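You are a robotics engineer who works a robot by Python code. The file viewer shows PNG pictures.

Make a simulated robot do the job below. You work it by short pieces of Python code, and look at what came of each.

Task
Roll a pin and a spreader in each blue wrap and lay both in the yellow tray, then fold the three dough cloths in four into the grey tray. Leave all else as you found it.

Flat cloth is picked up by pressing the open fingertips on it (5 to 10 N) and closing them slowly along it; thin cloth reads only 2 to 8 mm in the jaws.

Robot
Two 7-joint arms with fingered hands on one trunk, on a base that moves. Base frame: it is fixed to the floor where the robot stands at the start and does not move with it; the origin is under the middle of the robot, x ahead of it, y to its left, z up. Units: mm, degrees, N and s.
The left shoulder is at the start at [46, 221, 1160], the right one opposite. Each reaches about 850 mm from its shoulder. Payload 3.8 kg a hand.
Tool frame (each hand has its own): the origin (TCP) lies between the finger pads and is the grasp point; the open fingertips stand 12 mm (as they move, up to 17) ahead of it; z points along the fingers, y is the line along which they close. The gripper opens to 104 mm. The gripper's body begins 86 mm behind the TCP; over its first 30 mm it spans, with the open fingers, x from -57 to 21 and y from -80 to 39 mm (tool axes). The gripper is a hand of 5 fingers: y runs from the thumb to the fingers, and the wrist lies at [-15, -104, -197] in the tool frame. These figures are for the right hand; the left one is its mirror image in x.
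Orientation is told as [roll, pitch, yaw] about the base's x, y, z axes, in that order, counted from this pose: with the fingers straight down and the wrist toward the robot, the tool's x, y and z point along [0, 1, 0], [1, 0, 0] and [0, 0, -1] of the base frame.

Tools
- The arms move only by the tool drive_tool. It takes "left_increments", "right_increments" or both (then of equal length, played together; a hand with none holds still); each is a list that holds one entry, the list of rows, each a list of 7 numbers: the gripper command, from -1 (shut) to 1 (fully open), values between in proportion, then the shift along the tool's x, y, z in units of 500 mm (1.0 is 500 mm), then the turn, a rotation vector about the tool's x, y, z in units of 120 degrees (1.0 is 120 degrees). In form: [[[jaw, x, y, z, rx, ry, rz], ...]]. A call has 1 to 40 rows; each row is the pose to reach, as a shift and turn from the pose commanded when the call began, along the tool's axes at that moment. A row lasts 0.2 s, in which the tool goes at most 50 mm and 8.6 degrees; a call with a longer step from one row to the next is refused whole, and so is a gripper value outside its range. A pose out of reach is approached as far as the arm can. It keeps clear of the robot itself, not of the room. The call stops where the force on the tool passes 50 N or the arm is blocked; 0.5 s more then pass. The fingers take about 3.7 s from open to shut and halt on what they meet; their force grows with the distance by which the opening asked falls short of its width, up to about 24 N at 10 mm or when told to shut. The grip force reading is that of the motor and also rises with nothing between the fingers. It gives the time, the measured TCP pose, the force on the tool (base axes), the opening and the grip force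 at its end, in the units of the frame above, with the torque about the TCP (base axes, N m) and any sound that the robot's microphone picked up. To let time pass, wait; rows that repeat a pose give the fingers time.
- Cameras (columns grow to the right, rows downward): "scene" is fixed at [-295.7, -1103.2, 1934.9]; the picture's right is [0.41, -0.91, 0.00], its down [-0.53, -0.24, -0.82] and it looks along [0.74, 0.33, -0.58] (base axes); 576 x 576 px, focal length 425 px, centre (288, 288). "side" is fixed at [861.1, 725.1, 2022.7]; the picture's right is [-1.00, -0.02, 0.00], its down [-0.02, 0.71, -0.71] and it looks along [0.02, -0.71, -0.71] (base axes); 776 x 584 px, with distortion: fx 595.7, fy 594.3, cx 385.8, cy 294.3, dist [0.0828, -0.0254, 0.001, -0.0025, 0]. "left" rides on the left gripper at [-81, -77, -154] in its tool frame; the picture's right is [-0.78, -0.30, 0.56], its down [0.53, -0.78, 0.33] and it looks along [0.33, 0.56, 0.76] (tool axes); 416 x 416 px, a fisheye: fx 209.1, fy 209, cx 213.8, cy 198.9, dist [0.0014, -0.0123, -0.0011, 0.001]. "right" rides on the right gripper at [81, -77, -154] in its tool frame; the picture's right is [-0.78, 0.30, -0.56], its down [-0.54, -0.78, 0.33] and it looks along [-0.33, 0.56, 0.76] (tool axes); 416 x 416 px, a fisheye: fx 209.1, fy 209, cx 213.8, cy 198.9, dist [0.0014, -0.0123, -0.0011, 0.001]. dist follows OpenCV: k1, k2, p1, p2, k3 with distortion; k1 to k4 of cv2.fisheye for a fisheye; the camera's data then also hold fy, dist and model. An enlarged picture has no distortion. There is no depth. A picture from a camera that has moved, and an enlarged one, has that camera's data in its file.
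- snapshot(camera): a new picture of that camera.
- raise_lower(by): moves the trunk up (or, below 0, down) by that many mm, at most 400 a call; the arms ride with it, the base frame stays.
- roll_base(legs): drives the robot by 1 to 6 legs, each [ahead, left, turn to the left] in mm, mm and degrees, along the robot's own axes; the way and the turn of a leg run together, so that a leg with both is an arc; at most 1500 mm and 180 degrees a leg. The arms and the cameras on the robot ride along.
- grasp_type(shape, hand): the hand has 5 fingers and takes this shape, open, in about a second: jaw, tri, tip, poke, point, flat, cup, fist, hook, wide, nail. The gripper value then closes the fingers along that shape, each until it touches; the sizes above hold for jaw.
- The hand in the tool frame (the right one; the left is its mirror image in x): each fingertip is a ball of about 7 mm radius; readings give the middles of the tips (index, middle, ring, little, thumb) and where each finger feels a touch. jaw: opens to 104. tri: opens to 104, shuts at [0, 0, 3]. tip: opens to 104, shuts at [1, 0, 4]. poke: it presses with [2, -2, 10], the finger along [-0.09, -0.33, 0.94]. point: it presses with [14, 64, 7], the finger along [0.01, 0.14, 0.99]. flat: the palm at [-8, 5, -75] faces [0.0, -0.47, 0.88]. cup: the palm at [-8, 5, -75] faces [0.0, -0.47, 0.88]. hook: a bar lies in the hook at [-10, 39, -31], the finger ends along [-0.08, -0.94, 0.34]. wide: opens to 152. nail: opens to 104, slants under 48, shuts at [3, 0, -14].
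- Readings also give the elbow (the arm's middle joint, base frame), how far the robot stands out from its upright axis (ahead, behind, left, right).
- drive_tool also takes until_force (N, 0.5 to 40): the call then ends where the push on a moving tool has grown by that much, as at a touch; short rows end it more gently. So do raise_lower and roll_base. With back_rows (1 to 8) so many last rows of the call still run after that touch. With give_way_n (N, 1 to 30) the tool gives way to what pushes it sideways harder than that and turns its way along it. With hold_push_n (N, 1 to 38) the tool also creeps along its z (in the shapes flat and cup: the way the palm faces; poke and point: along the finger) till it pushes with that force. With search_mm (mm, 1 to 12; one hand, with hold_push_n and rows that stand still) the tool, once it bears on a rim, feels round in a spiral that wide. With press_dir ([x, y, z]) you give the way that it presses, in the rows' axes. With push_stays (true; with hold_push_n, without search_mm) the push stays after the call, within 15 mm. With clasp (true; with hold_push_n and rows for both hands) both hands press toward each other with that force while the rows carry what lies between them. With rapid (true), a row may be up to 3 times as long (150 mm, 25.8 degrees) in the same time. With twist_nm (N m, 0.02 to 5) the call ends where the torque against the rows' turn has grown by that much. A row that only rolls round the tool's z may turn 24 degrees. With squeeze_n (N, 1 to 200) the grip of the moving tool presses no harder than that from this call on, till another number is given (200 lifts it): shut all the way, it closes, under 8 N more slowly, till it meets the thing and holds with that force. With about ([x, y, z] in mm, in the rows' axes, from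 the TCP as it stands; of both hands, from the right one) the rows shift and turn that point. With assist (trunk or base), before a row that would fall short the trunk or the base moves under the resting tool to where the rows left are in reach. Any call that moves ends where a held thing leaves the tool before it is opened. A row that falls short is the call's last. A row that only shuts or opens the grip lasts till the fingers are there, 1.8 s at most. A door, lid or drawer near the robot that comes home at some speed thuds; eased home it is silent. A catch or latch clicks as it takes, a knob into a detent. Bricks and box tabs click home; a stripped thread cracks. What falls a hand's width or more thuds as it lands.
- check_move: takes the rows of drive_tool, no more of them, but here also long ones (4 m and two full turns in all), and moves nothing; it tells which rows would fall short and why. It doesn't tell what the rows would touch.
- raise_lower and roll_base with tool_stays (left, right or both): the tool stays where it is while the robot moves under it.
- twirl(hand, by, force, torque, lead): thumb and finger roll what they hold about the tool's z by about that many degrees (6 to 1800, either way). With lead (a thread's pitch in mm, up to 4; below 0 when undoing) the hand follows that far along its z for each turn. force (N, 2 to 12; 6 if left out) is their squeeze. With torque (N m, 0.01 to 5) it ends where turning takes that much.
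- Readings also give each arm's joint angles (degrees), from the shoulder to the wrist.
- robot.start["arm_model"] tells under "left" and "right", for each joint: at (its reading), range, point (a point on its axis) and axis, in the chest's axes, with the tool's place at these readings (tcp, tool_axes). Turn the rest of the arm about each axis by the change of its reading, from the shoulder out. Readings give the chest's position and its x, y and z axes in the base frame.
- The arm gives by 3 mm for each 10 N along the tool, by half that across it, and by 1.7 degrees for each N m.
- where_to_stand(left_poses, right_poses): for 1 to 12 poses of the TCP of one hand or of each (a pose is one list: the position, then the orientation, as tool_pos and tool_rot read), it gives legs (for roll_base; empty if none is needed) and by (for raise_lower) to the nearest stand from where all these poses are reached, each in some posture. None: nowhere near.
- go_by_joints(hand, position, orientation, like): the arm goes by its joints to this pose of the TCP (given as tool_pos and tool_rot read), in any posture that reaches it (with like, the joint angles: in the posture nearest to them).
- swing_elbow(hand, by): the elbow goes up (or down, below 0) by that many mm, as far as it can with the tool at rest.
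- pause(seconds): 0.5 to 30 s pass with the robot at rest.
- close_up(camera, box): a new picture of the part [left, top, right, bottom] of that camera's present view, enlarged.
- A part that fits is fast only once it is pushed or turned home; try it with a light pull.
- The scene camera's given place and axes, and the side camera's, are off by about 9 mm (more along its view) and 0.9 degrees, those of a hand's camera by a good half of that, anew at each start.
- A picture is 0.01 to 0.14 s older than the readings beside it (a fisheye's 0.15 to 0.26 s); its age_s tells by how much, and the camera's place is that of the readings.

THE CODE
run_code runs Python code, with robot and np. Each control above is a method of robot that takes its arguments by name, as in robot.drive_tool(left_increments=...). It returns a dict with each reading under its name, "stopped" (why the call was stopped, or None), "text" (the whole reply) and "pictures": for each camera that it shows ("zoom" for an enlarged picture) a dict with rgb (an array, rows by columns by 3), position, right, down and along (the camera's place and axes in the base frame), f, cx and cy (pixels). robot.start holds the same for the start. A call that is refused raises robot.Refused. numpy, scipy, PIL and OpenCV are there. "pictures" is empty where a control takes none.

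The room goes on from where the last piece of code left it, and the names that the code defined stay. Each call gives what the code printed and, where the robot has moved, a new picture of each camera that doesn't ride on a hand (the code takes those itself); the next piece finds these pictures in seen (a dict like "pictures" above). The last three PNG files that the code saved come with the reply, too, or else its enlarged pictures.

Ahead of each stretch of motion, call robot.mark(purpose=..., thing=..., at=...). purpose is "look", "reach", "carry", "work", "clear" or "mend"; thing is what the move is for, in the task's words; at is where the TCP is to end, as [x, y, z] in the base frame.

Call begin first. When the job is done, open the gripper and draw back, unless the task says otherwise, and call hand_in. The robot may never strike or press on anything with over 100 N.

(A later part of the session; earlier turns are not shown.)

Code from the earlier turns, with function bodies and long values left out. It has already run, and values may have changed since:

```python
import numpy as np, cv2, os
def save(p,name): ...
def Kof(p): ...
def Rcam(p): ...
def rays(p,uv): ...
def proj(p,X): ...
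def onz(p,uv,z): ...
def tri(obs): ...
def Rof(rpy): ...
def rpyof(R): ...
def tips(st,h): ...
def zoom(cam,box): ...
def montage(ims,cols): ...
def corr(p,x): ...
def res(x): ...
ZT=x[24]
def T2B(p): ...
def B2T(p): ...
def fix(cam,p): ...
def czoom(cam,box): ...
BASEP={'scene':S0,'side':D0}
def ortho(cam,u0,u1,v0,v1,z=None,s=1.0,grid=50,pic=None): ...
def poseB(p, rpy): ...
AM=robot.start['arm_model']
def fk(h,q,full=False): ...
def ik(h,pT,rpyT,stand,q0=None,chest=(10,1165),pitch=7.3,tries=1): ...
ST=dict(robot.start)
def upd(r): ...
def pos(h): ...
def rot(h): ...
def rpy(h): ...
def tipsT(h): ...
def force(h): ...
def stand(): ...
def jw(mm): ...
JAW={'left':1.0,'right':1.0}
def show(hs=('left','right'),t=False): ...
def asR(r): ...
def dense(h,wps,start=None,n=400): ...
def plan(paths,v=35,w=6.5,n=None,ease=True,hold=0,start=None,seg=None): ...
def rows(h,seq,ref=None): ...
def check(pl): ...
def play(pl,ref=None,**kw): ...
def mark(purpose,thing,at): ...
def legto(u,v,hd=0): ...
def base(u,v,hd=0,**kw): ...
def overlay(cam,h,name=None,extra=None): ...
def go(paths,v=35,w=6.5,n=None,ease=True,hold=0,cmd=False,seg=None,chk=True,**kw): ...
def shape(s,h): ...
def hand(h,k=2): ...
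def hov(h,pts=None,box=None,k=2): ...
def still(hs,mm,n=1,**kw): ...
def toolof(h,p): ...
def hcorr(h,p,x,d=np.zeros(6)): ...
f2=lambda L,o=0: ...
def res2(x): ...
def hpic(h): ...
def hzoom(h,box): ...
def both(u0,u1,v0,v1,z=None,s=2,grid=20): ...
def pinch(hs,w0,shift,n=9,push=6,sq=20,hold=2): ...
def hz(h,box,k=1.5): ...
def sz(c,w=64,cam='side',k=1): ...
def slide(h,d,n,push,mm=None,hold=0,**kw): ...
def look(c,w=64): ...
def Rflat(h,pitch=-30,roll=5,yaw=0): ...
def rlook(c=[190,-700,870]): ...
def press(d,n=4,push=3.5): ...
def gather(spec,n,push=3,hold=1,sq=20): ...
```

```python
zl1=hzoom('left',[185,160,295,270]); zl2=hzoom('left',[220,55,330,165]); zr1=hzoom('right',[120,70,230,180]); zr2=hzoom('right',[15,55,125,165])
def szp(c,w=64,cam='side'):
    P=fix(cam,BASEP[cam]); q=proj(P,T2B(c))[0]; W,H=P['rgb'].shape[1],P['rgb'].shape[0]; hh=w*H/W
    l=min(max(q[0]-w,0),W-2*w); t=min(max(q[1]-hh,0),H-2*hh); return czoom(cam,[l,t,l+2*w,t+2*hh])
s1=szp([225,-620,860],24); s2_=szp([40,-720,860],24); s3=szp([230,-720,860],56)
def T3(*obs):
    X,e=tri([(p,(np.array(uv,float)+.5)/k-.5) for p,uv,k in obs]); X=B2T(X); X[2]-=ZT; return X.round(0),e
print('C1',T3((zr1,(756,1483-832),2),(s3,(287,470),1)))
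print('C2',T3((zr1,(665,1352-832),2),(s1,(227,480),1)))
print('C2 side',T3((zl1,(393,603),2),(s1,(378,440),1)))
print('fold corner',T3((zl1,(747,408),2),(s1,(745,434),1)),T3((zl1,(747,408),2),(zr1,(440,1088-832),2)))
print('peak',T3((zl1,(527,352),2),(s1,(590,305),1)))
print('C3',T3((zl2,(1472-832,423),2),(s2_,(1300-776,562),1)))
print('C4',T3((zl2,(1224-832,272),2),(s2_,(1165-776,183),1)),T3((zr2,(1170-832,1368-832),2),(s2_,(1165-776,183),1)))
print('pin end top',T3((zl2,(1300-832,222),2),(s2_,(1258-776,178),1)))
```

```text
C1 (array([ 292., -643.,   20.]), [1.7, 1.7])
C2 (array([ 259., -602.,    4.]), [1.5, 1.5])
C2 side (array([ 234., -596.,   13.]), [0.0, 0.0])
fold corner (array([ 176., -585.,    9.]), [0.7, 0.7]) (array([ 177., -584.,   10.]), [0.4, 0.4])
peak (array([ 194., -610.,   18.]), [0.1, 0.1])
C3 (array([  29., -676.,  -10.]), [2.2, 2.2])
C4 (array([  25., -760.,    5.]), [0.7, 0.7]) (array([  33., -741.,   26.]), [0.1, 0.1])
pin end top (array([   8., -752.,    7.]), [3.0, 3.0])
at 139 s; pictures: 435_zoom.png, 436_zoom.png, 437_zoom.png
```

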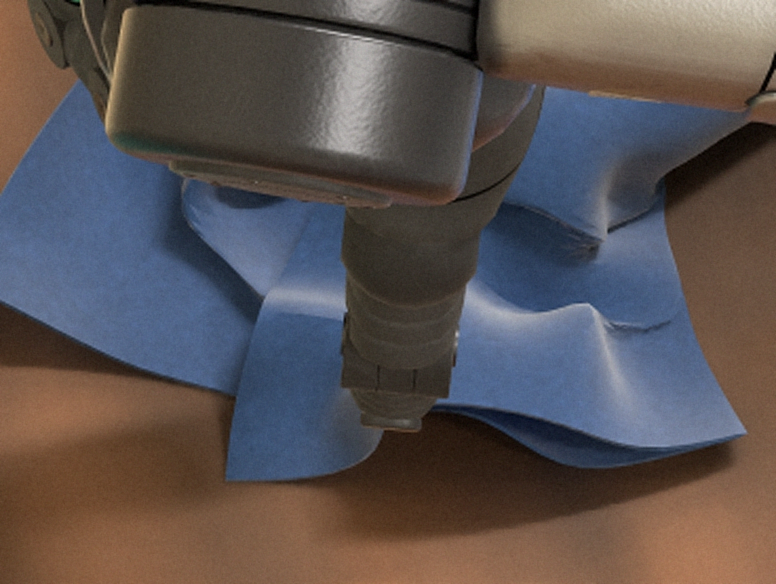

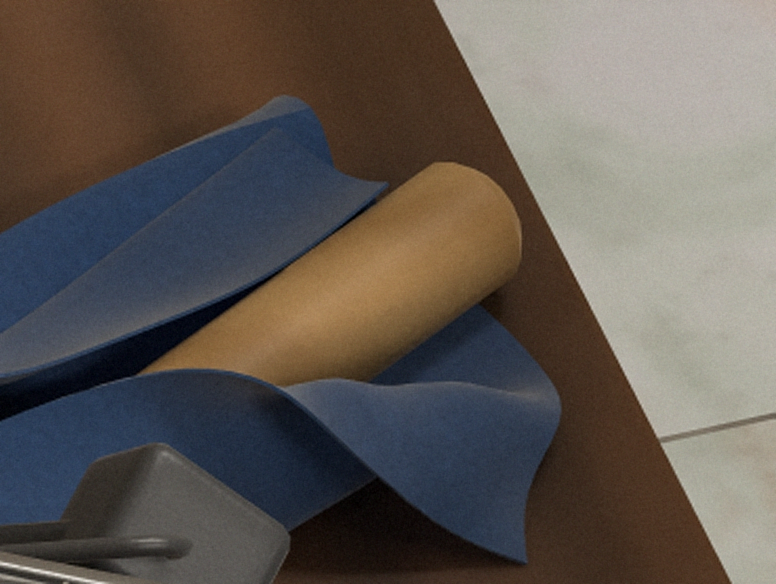

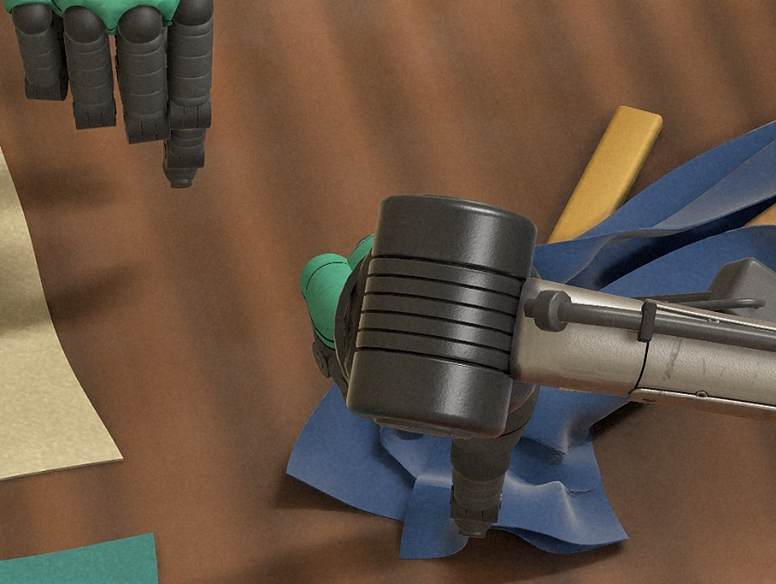

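```python
show(['left','right'])
```

```text
t 139.2 stopped None stand [-313.3 -762.9    0.7]
  left [ 233.5 -599.1  897. ] [   0.1   -1.5 -102.3] F [ 0.5 -0.1  0.3] w 29.0 gf 0.1 elb [ -40. -393. 1059.] q [70, 34, -54, 67, 100, -90, -77]
  right [ 302.5 -799.6  902.5] [ 0.1 -3.4 89.9] F [0.2 0.  0.1] w 25.3 gf 0.1 elb [    9. -1027.  1070.] q [76, 14, -52, 47, 89, -81, -67]
   left joints allow a turn about the tool's z of: [90.0, -240.0] | right joints allow a turn about the tool's z of: [180.0, -10.0] | stops so far: 2, the hardest at 69 N
at 139 s; pictures: none, as the robot has not moved
```

```python
rlook()
```

```text
at 139 s; pictures: a.png
```

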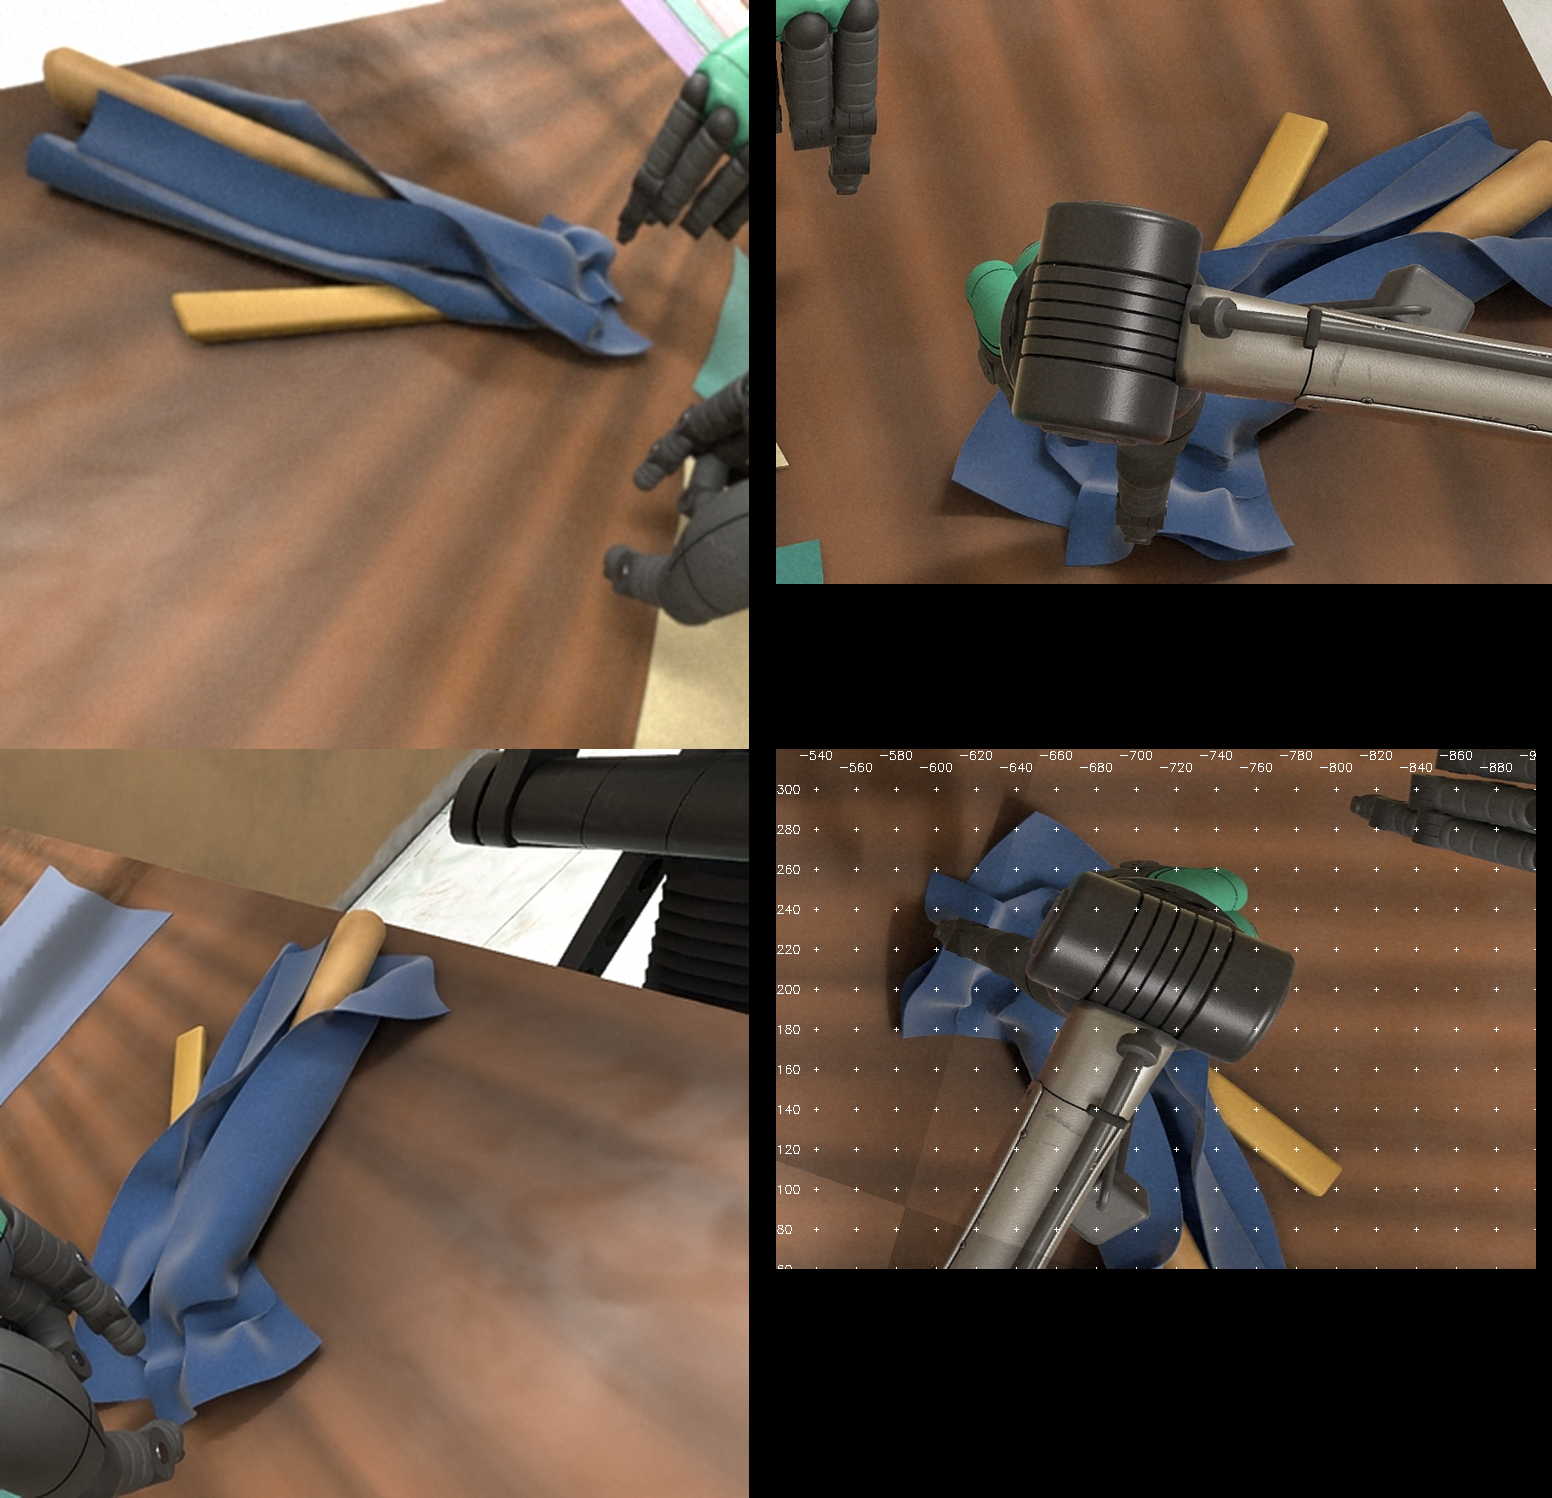

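```python
a=robot.snapshot(camera='side')['pictures']['side']['rgb']; b=robot.snapshot(camera='scene')['pictures']['scene']['rgb']
save(montage([a,b],2),'a.png')
save(ortho('side',-40,720,-1800,0,s=0.9,grid=100),'b.png')
```

```text
at 139 s; pictures: a.png, b.png
```

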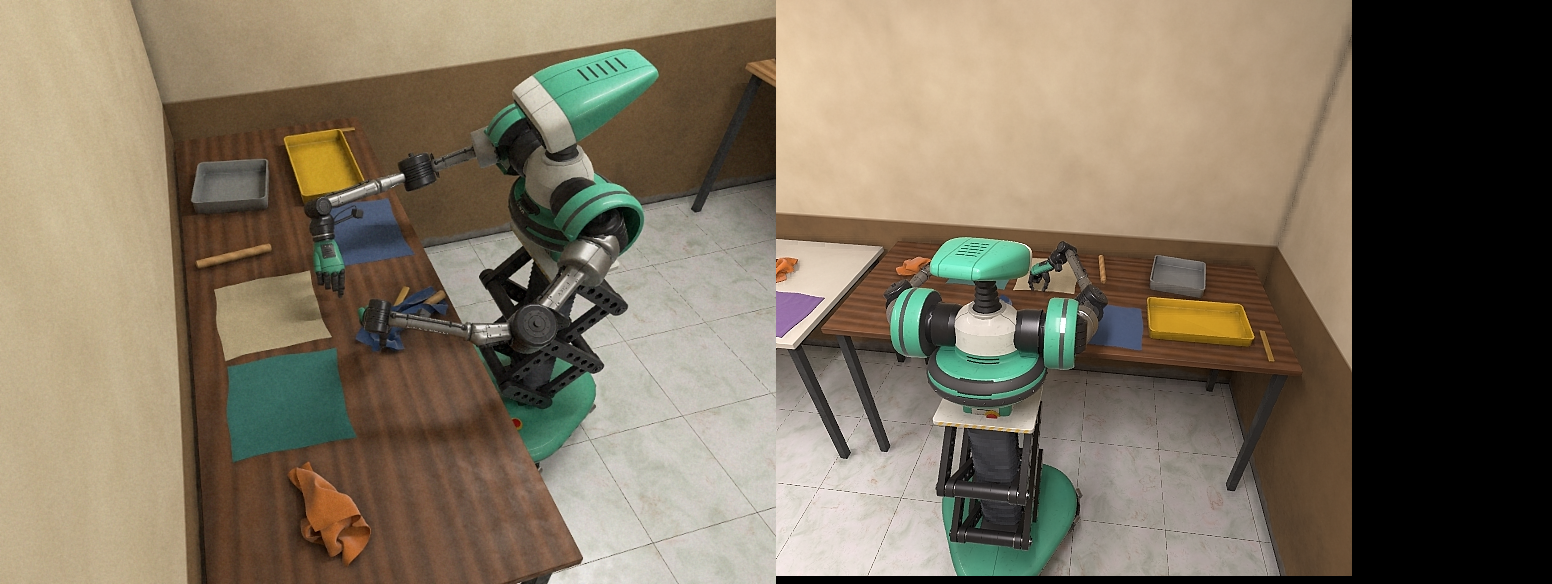

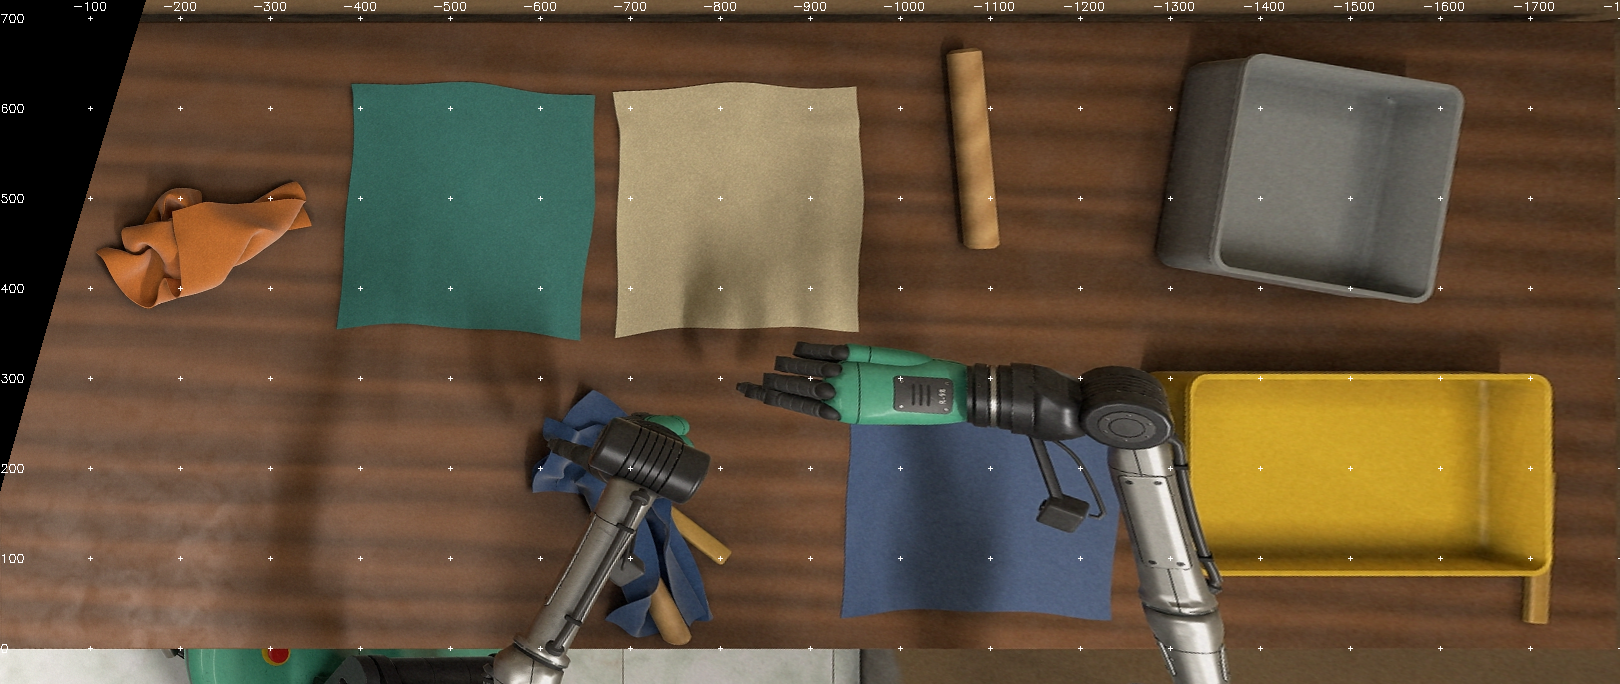

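```python
def hzc(h,c,w=35):
    P=hpic(h); q=proj(P,T2B(c))[0]; l=min(max(q[0]-w,0),416-2*w); t=min(max(q[1]-w,0),416-2*w)
    return hzoom(h,[l,t,l+2*w,t+2*w])
def up(p,k=1.8): return cv2.resize(p['rgb'],None,fx=k,fy=k,interpolation=cv2.INTER_CUBIC)
c=[45,-705,860]
pL=hzc('left',c,35); pR=hzc('right',c,35); pS=szp(c,64)
save(montage([up(pL),up(pR),pS['rgb']],2),'a.png')
c=[235,-615,855]
qL=hzc('left',c,45); qR=hzc('right',c,35); qS=szp(c,64)
save(montage([up(qL),up(qR),qS['rgb']],2),'b.png')
```

```text
at 139 s; pictures: a.png, b.png
```

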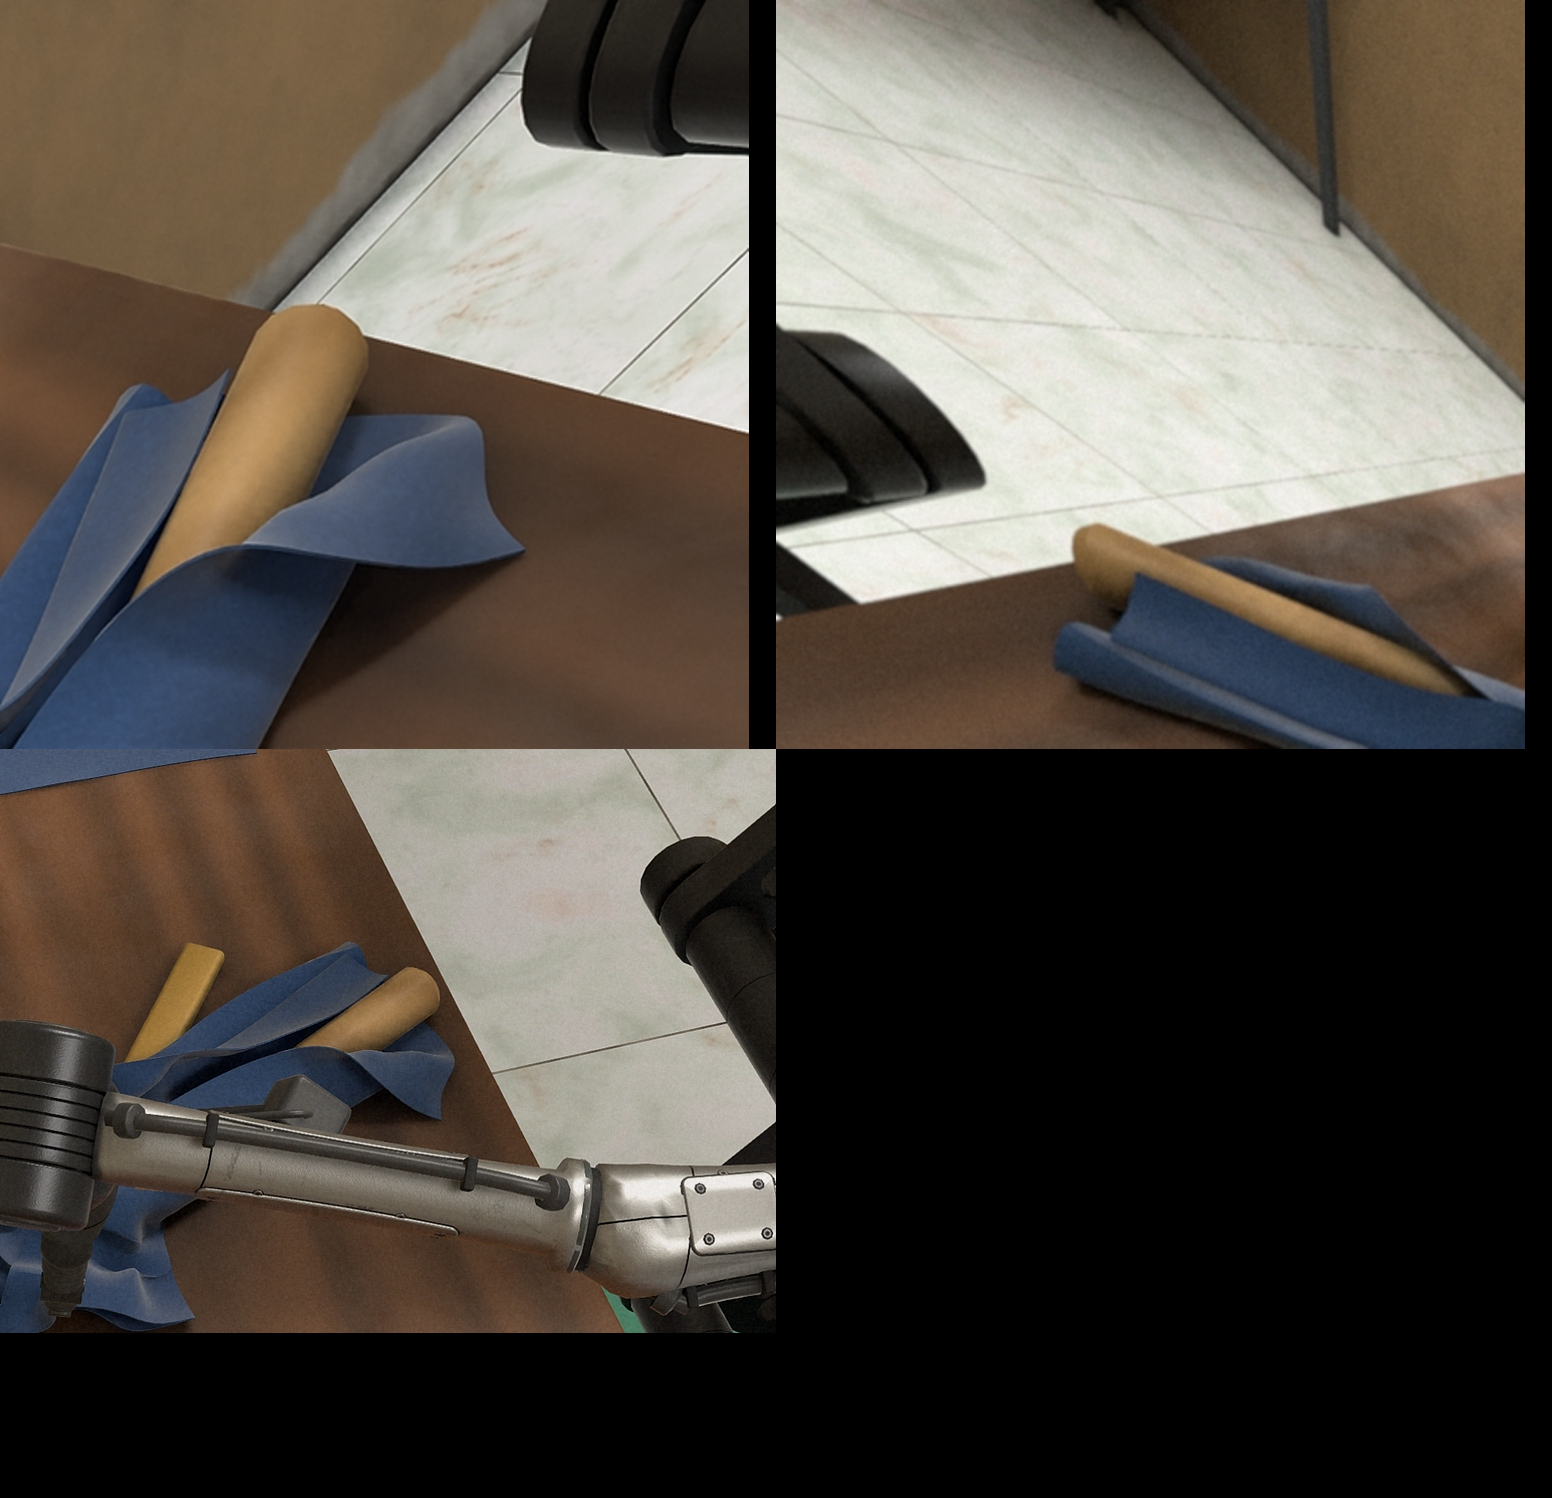

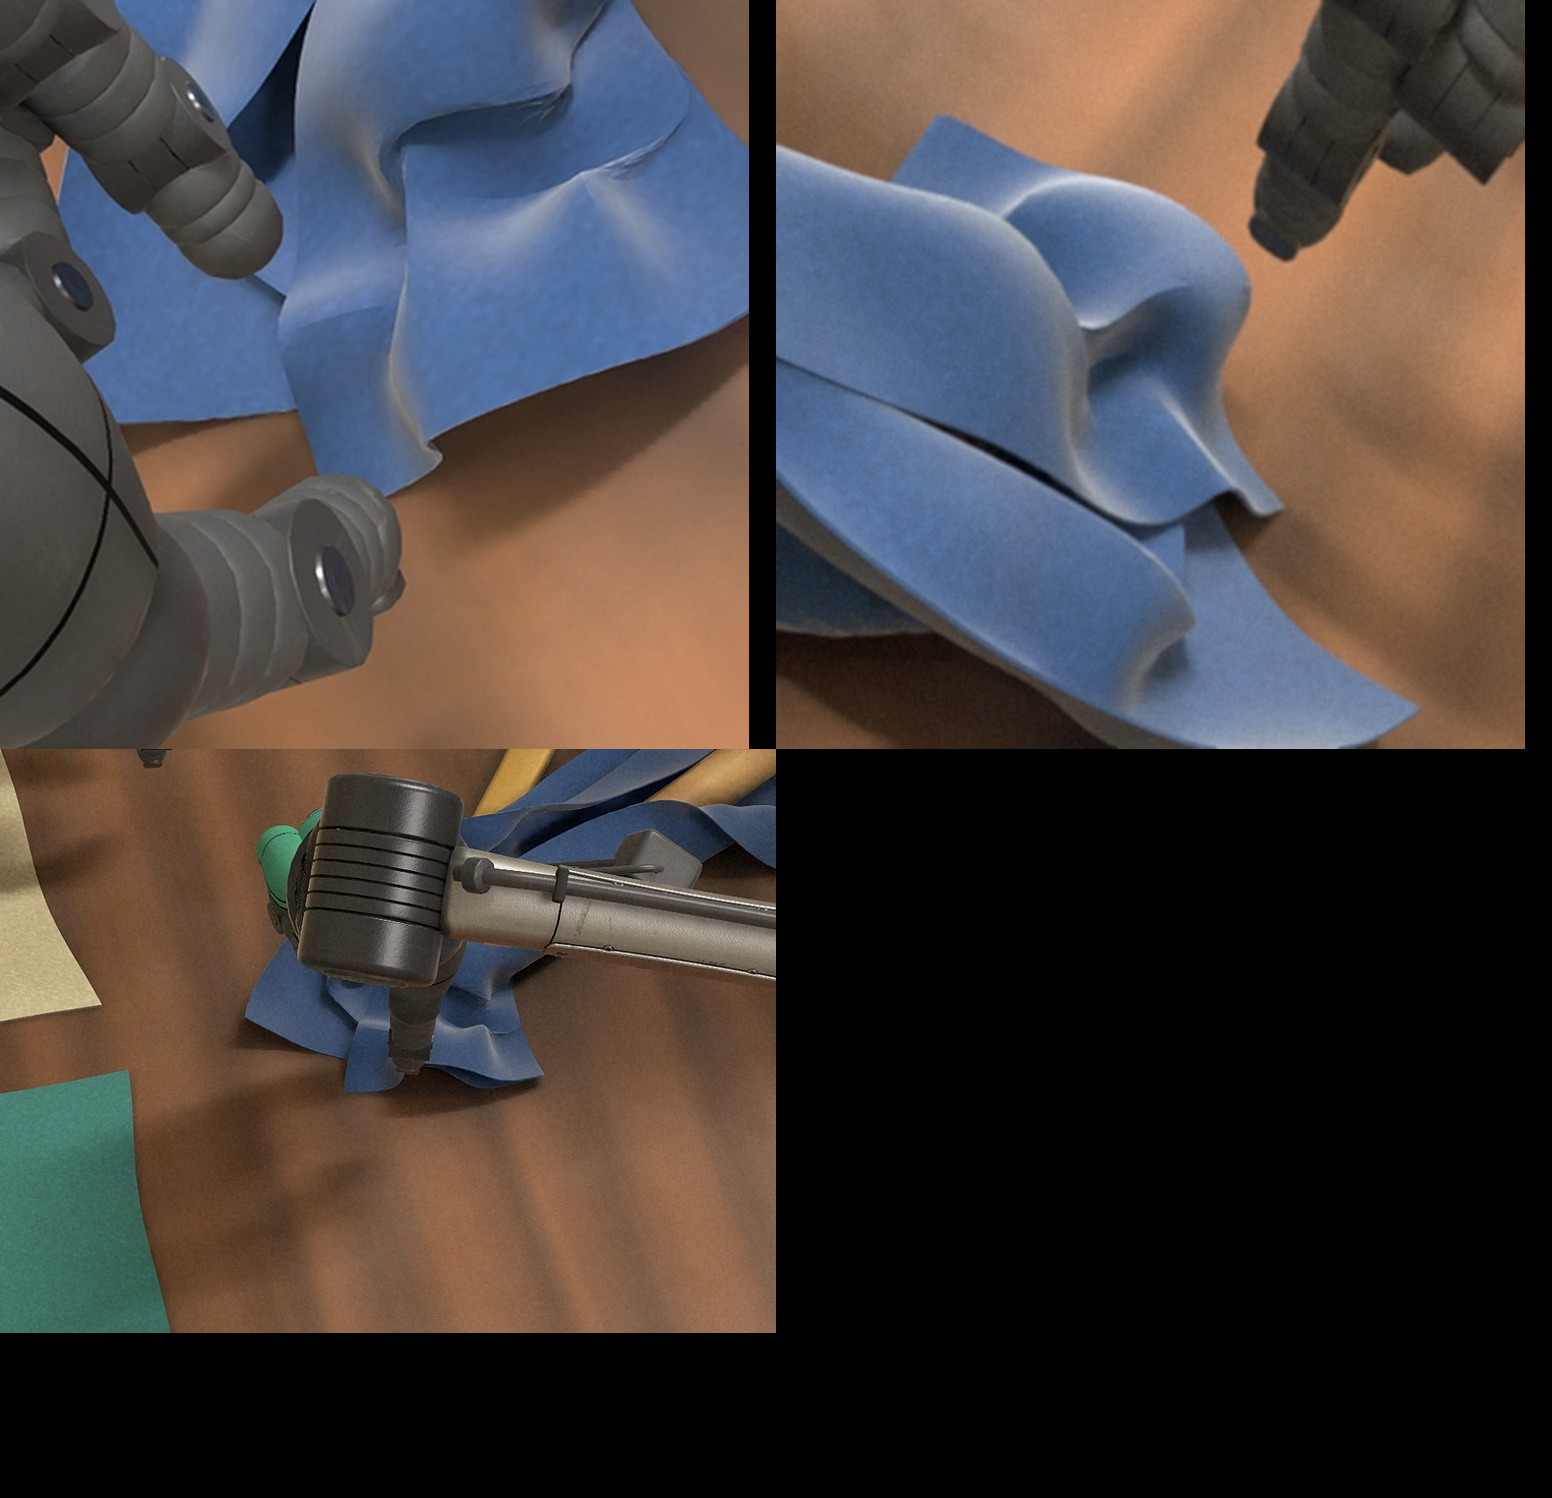

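```python
print('C3',T3((pL,(525,550),1.8),(pS,(441,370),1)))
print('fold',T3((pL,(478,424),1.8),(pS,(454,308),1)), T3((pL,(478,424),1.8),(pS,(454,308),1),(pR,(459,557),1.8)))
print('C4',T3((pL,(229,370),1.8),(pS,(388,226),1),(pR,(363,573),1.8)))
print('ridge',T3((pL,(137,385),1.8),(pS,(352,193),1),(pR,(299,624),1.8)))
print('edge',T3((pL,(245,545),1.8),(pS,(357,304),1),(pR,(591,586),1.8)))
for h,p,r in [('right',(35,-665,855),(0,0,0)),('right',(35,-665,855),(0,25,90)),('right',(35,-665,855),(0,0,90)),('right',(35,-665,855),(0,-25,-75)),('right',(35,-665,855),(0,0,45)),('left',(35,-665,855),(0,-30,-90)),('left',(35,-665,855),(0,0,0))]:
    print(h,p,r,ik(h,p,r,stand(),q0=np.array(ST[h+'_joint angles']),tries=3))
print(AM['right']['range'],AM['left']['range'])
```

```text
C3 (array([  28., -677.,  -10.]), [2.3, 2.3])
fold (array([   9., -710.,   -9.]), [3.3, 3.3]) (array([  19., -692.,   10.]), [4.5, 4.2, 0.8])
C4 (array([  34., -740.,   23.]), [3.9, 2.1, 2.1])
ridge (array([  40., -769.,   18.]), [4.4, 3.2, 2.1])
edge (array([  71., -686.,   36.]), [4.4, 3.4, 1.2])
right (35, -665, 855) (0, 0, 0) (np.float64(0.0), array([  41.,    6.,  -72.,  117.,   -2., -111.,   72.]), array([ -91., -981.,  921.]))
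right (35, -665, 855) (0, 25, 90) (np.float64(0.0), array([ 65.,   8., -74., 100.,  61., -93.,  -6.]), array([  -9., -993., 1010.]))
right (35, -665, 855) (0, 0, 90) (np.float64(0.0), array([ 49.,  22., -62., 113.,  60., -74., -16.]), array([  -62., -1065.,   960.]))
right (35, -665, 855) (0, -25, -75) (np.float64(92.1), array([   2.,  -20.,  -59.,   95.,  -80., -112.,   95.]), array([-273., -860.,  894.]))
right (35, -665, 855) (0, 0, 45) (np.float64(0.0), array([ 38.,  17., -62., 123.,  20., -86.,  30.]), array([ -102., -1042.,   920.]))
left (35, -665, 855) (0, -30, -90) (np.float64(0.0), array([ 31.,  68., -50., 118., 129., -46., -83.]), array([-201., -277., 1050.]))
left (35, -665, 855) (0, 0, 0) (np.float64(12.2), array([  30.,   41.,  -54.,  141.,   11., -100.,   65.]), array([-162., -364.,  951.]))
[[-66.0, 170.0], [-23.0, 147.0], [-147.0, 147.0], [2.0, 144.0], [-164.0, 164.0], [-115.0, 115.0], [-172.0, 172.0]] [[-66.0, 170.0], [-23.0, 147.0], [-147.0, 147.0], [2.0, 144.0], [-164.0, 164.0], [-115.0, 115.0], [-172.0, 172.0]]
at 139 s; pictures: none, as the robot has not moved
```

```python
for h in('left','right'):
    print(h,((tipsT(h)-pos(h))@rot(h)).round(1).tolist())
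print([l for l in ST['text'].split('\n') if l.startswith(('trunk','stands','chest','robot'))])
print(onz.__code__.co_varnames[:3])
for nm,uv in (('C3',(525,550)),('mid',(450,567)),('fold',(478,424))):
    for hh in (2,10,18):
        print(nm,hh,B2T(onz(pL,np.array(uv)/1.8,ZT+hh)).round(0), end=' ')
    print()
for nm,uv in (('C3',(441,370)),('mid',(405,353)),('fold',(454,308))):
    for hh in (2,10,18):
        print(nm,hh,B2T(onz(pS,np.array(uv),ZT+hh)).round(0), end=' ')
    print()
S=stand()
for h,p,r in [('right',(45,-676,853),(-15,12,20)),('right',(45,-676,853),(15,12,20)),('left',(245,-604,850),(0,12,-10)),('right',(80,-680,1000),(0,-20,20)),('right',(100,-680,1130),(0,-45,20)),('left',(300,-520,1130),(0,-45,0)),('right',(200,-700,1130),(0,-45,20)),('left',(200,-410,1130),(0,-45,0))]:
    print(h,p,r,Rof(r)[:,2].round(2),ik(h,p,r,S,q0=np.array(ST[h+'_joint angles']),tries=3))
```

```text
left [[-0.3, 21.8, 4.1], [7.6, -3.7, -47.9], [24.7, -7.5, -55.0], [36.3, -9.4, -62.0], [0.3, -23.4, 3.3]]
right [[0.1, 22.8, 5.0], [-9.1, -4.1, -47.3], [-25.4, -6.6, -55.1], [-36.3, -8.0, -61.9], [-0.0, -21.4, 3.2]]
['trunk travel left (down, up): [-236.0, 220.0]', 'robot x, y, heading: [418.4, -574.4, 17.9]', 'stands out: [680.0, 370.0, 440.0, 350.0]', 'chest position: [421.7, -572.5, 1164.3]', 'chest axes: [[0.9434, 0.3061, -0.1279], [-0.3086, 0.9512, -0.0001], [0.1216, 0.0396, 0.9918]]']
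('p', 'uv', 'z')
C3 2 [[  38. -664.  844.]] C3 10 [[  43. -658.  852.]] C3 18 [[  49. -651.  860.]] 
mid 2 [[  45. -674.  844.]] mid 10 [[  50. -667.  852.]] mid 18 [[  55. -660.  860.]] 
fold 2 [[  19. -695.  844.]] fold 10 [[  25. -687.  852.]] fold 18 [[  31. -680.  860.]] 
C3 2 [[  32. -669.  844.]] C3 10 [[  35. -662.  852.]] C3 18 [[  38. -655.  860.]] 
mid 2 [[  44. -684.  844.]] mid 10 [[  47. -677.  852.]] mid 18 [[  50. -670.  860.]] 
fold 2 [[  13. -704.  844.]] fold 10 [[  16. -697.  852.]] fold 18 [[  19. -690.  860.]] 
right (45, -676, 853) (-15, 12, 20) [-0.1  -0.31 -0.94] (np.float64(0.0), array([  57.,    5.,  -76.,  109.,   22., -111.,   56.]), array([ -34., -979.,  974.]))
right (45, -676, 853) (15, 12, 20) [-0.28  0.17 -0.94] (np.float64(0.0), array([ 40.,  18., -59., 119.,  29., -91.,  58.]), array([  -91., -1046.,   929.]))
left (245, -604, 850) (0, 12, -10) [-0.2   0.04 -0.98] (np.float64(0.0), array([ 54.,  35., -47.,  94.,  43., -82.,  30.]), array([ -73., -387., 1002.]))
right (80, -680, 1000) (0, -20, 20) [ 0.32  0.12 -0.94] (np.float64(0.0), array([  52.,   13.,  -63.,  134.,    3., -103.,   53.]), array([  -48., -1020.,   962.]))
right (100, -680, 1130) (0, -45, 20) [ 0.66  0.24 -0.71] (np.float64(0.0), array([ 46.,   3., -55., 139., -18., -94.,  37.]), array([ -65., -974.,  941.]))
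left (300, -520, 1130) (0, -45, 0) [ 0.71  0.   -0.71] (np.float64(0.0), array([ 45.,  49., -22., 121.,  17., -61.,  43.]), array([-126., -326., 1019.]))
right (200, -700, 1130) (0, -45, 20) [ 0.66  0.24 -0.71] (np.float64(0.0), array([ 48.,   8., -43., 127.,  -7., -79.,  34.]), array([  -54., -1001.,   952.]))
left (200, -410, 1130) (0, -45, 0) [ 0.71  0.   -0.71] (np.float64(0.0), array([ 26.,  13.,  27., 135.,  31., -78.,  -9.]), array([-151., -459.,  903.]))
at 139 s; pictures: none, as the robot has not moved
```

```python
mark('mend','blue wrap (two corners of its long edge)',(45,-680,869))
go({'right':[((170,-760,925),(0,12,45),30),((47,-680,897),(0,22,10),30)],
    'left':[((240,-600,897),(0,6,-55),32),((245,-603,884),(0,14,-10),34)]},v=35,w=6.5)
show(t=True)
pL=hzc('left',[240,-610,860],45); pR=hzc('right',[42,-680,865],45); pS=szp([140,-640,865],80)
save(montage([up(pL),up(pR),pS['rgb']],2),'a.png')
```

```text
t 143.0 stopped None stand [-313.3 -762.9    0.7]
  left [ 244.5 -603.1  884. ] [  0.   14.2 -10.1] F [0.7 0.3 0. ] w 33.2 gf 0.0 elb [ -57. -371. 1058.] q [69, 40, -62, 92, 56, -80, 34]
    tips [[266.0, -606.4, 874.5], [253.9, -597.0, 931.3], [255.0, -579.8, 939.2], [256.9, -568.4, 946.4], [220.0, -598.8, 886.8]]
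  right [  46.4 -679.8  896.9] [-0.2 22.  10. ] F [0.2 0.  0.3] w 28.6 gf 0.0 elb [   -4. -1014.  1032.] q [70, 12, -73, 109, 52, -104, 75]
    tips [[64.6, -675.6, 885.3], [61.6, -686.2, 942.3], [65.1, -702.1, 950.5], [68.2, -712.6, 957.4], [25.7, -683.5, 901.9]]
   left joints allow a turn about the tool's z of: [100.0, -120.0] | right joints allow a turn about the tool's z of: [90.0, -170.0] | stops so far: 2, the hardest at 69 N
at 143 s; pictures: scene, side, a.png
```

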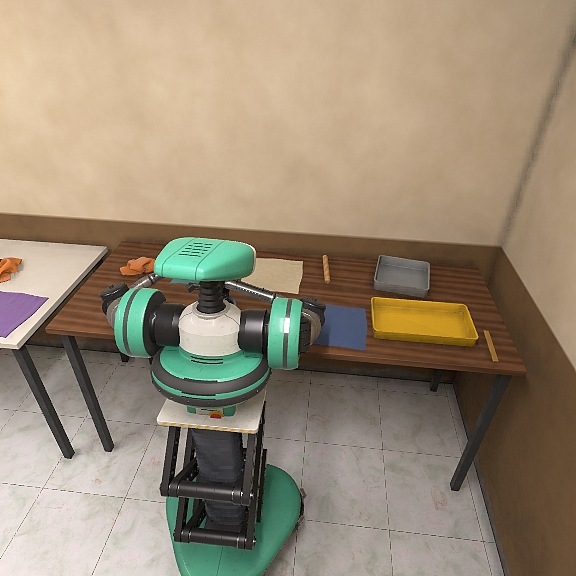

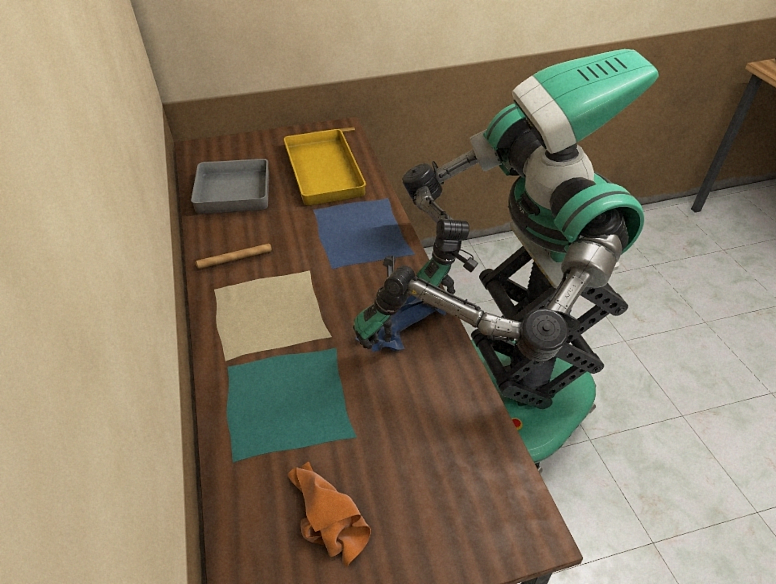

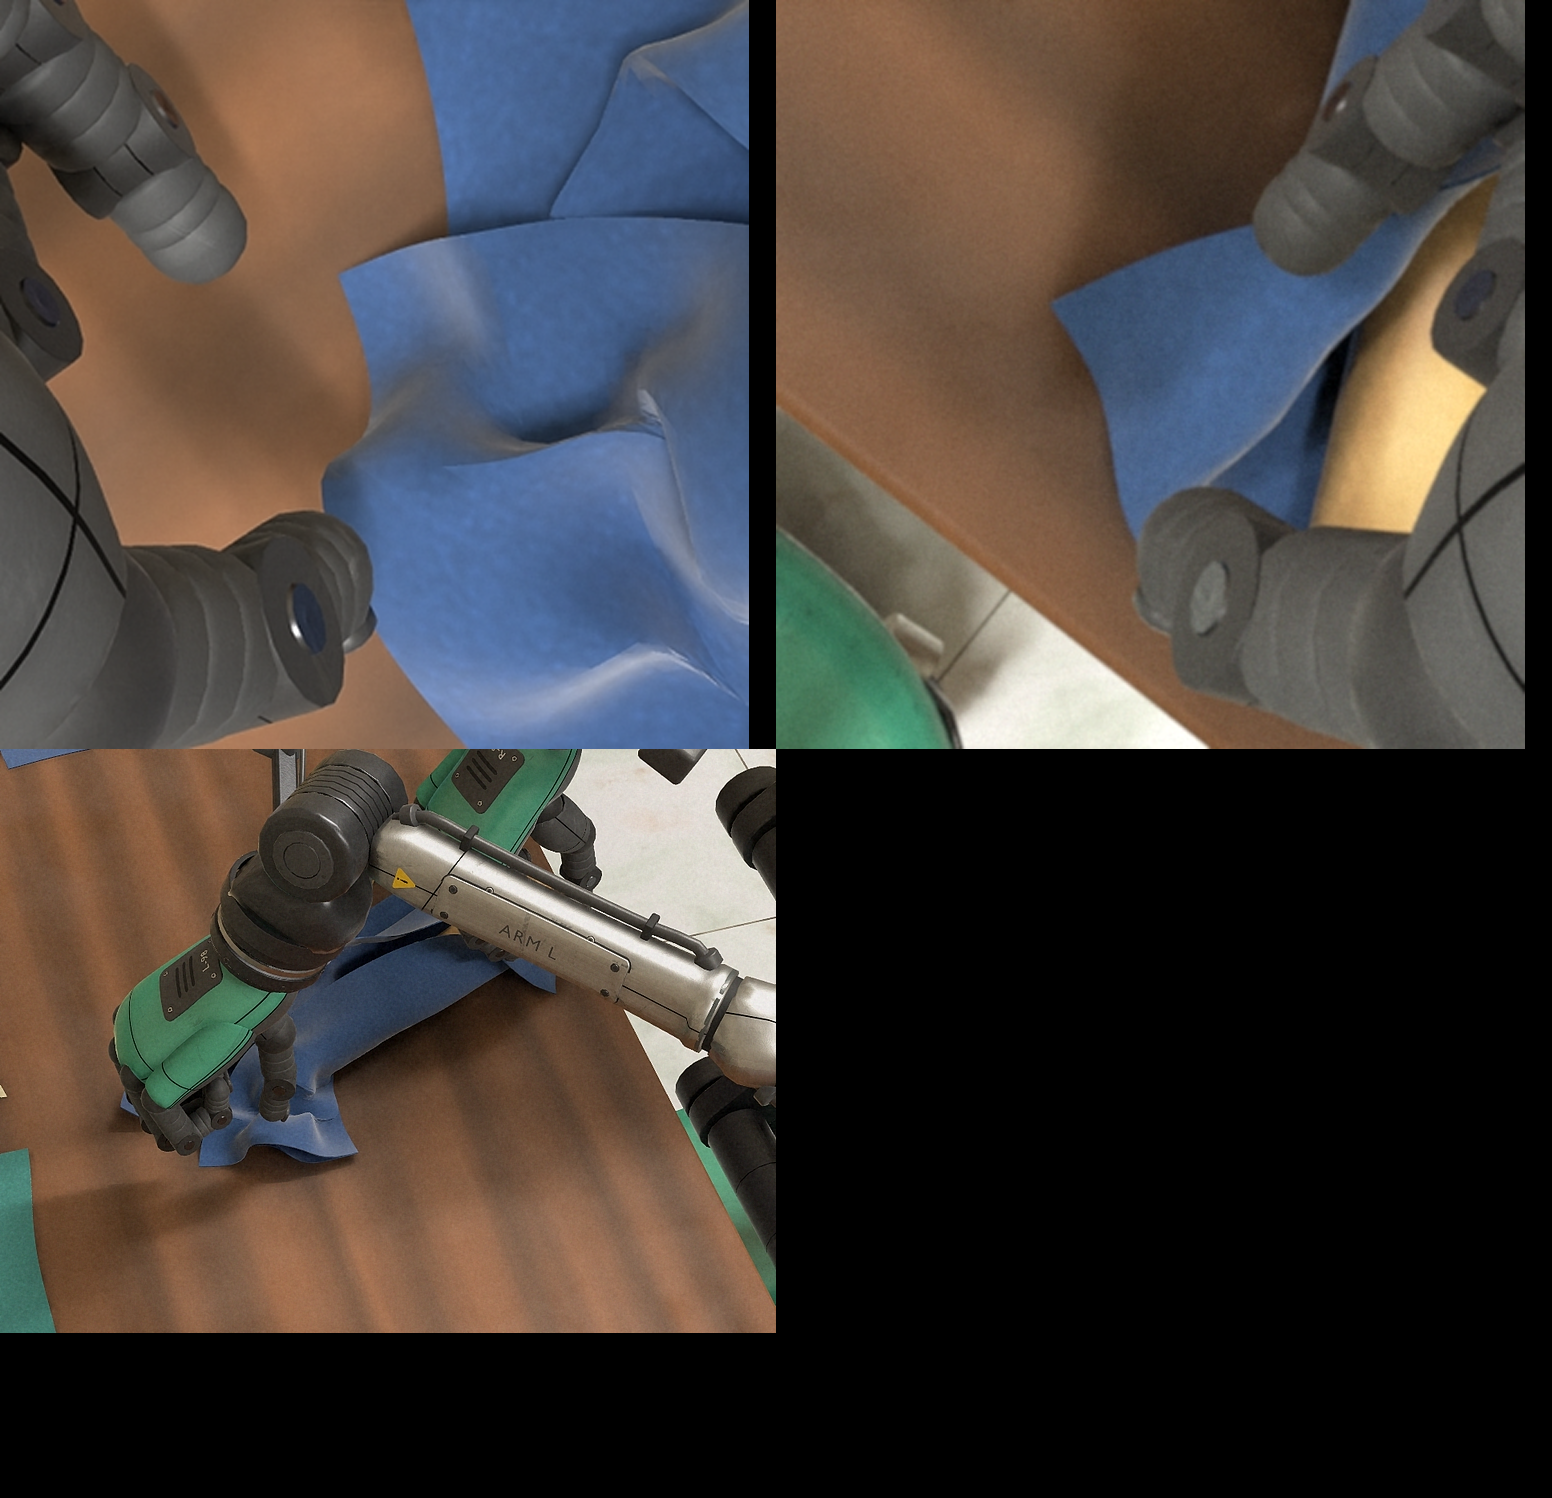

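```python
def pt(p,uv,z,k=1.8): return B2T(onz(p,(np.array(uv,float)+.5)/k-.5,z)).round(0)
print('C2',[pt(pL,(340,274),843+h) for h in(2,6)],'ridge',[pt(pL,(345,455),843+h) for h in(10,15)],'inner',pt(pL,(560,218),843+8))
print('tri C2',T3((pL,(340,274),1.8),(pS,(199,418),1),(qR,(506,510),1.8)))
print('C3',[pt(pR,(277,301),848+h) for h in(2,6)],'edge',[pt(pR,(470,226),848+h) for h in(12,20)],'short',[pt(pR,(362,530),848+h) for h in(8,14)], 'fold',[pt(pR,(540,360),848+h) for h in(22,30)])
def ov(p,P,k=1.8):
    im=up(p,k).copy()
    for X in P:
        X=T2B(np.array(X,float)); q=(proj(p,X)[0]+.5)*k-.5; r=7*p['f']*k/np.linalg.norm(X-p['position']); cv2.circle(im,(int(q[0]),int(q[1])),int(r),(255,0,0),1)
    return im
tl=tipsT('left')[[0,4]]; tr=tipsT('right')[[0,4]]
save(montage([ov(pL,list(tl)+list(tl+[2,-7,-24])),ov(pR,list(tr)+list(tr+[0,0,-29]))],2),'a.png')
```

```text
C2 [array([[ 255., -610.,  845.]]), array([[ 254., -611.,  849.]])] ridge [array([[ 234., -597.,  853.]]), array([[ 233., -599.,  858.]])] inner [[ 239. -639.  851.]]
tri C2 (array([ 258., -605.,    3.]), [4.2, 2.1, 4.1])
C3 [array([[  39., -668.,  850.]]), array([[  39., -667.,  854.]])] edge [array([[  63., -679.,  860.]]), array([[  62., -676.,  868.]])] short [array([[  23., -696.,  856.]]), array([[  23., -694.,  862.]])] fold [array([[  54., -696.,  870.]]), array([[  53., -692.,  878.]])]
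at 143 s; pictures: a.png
```

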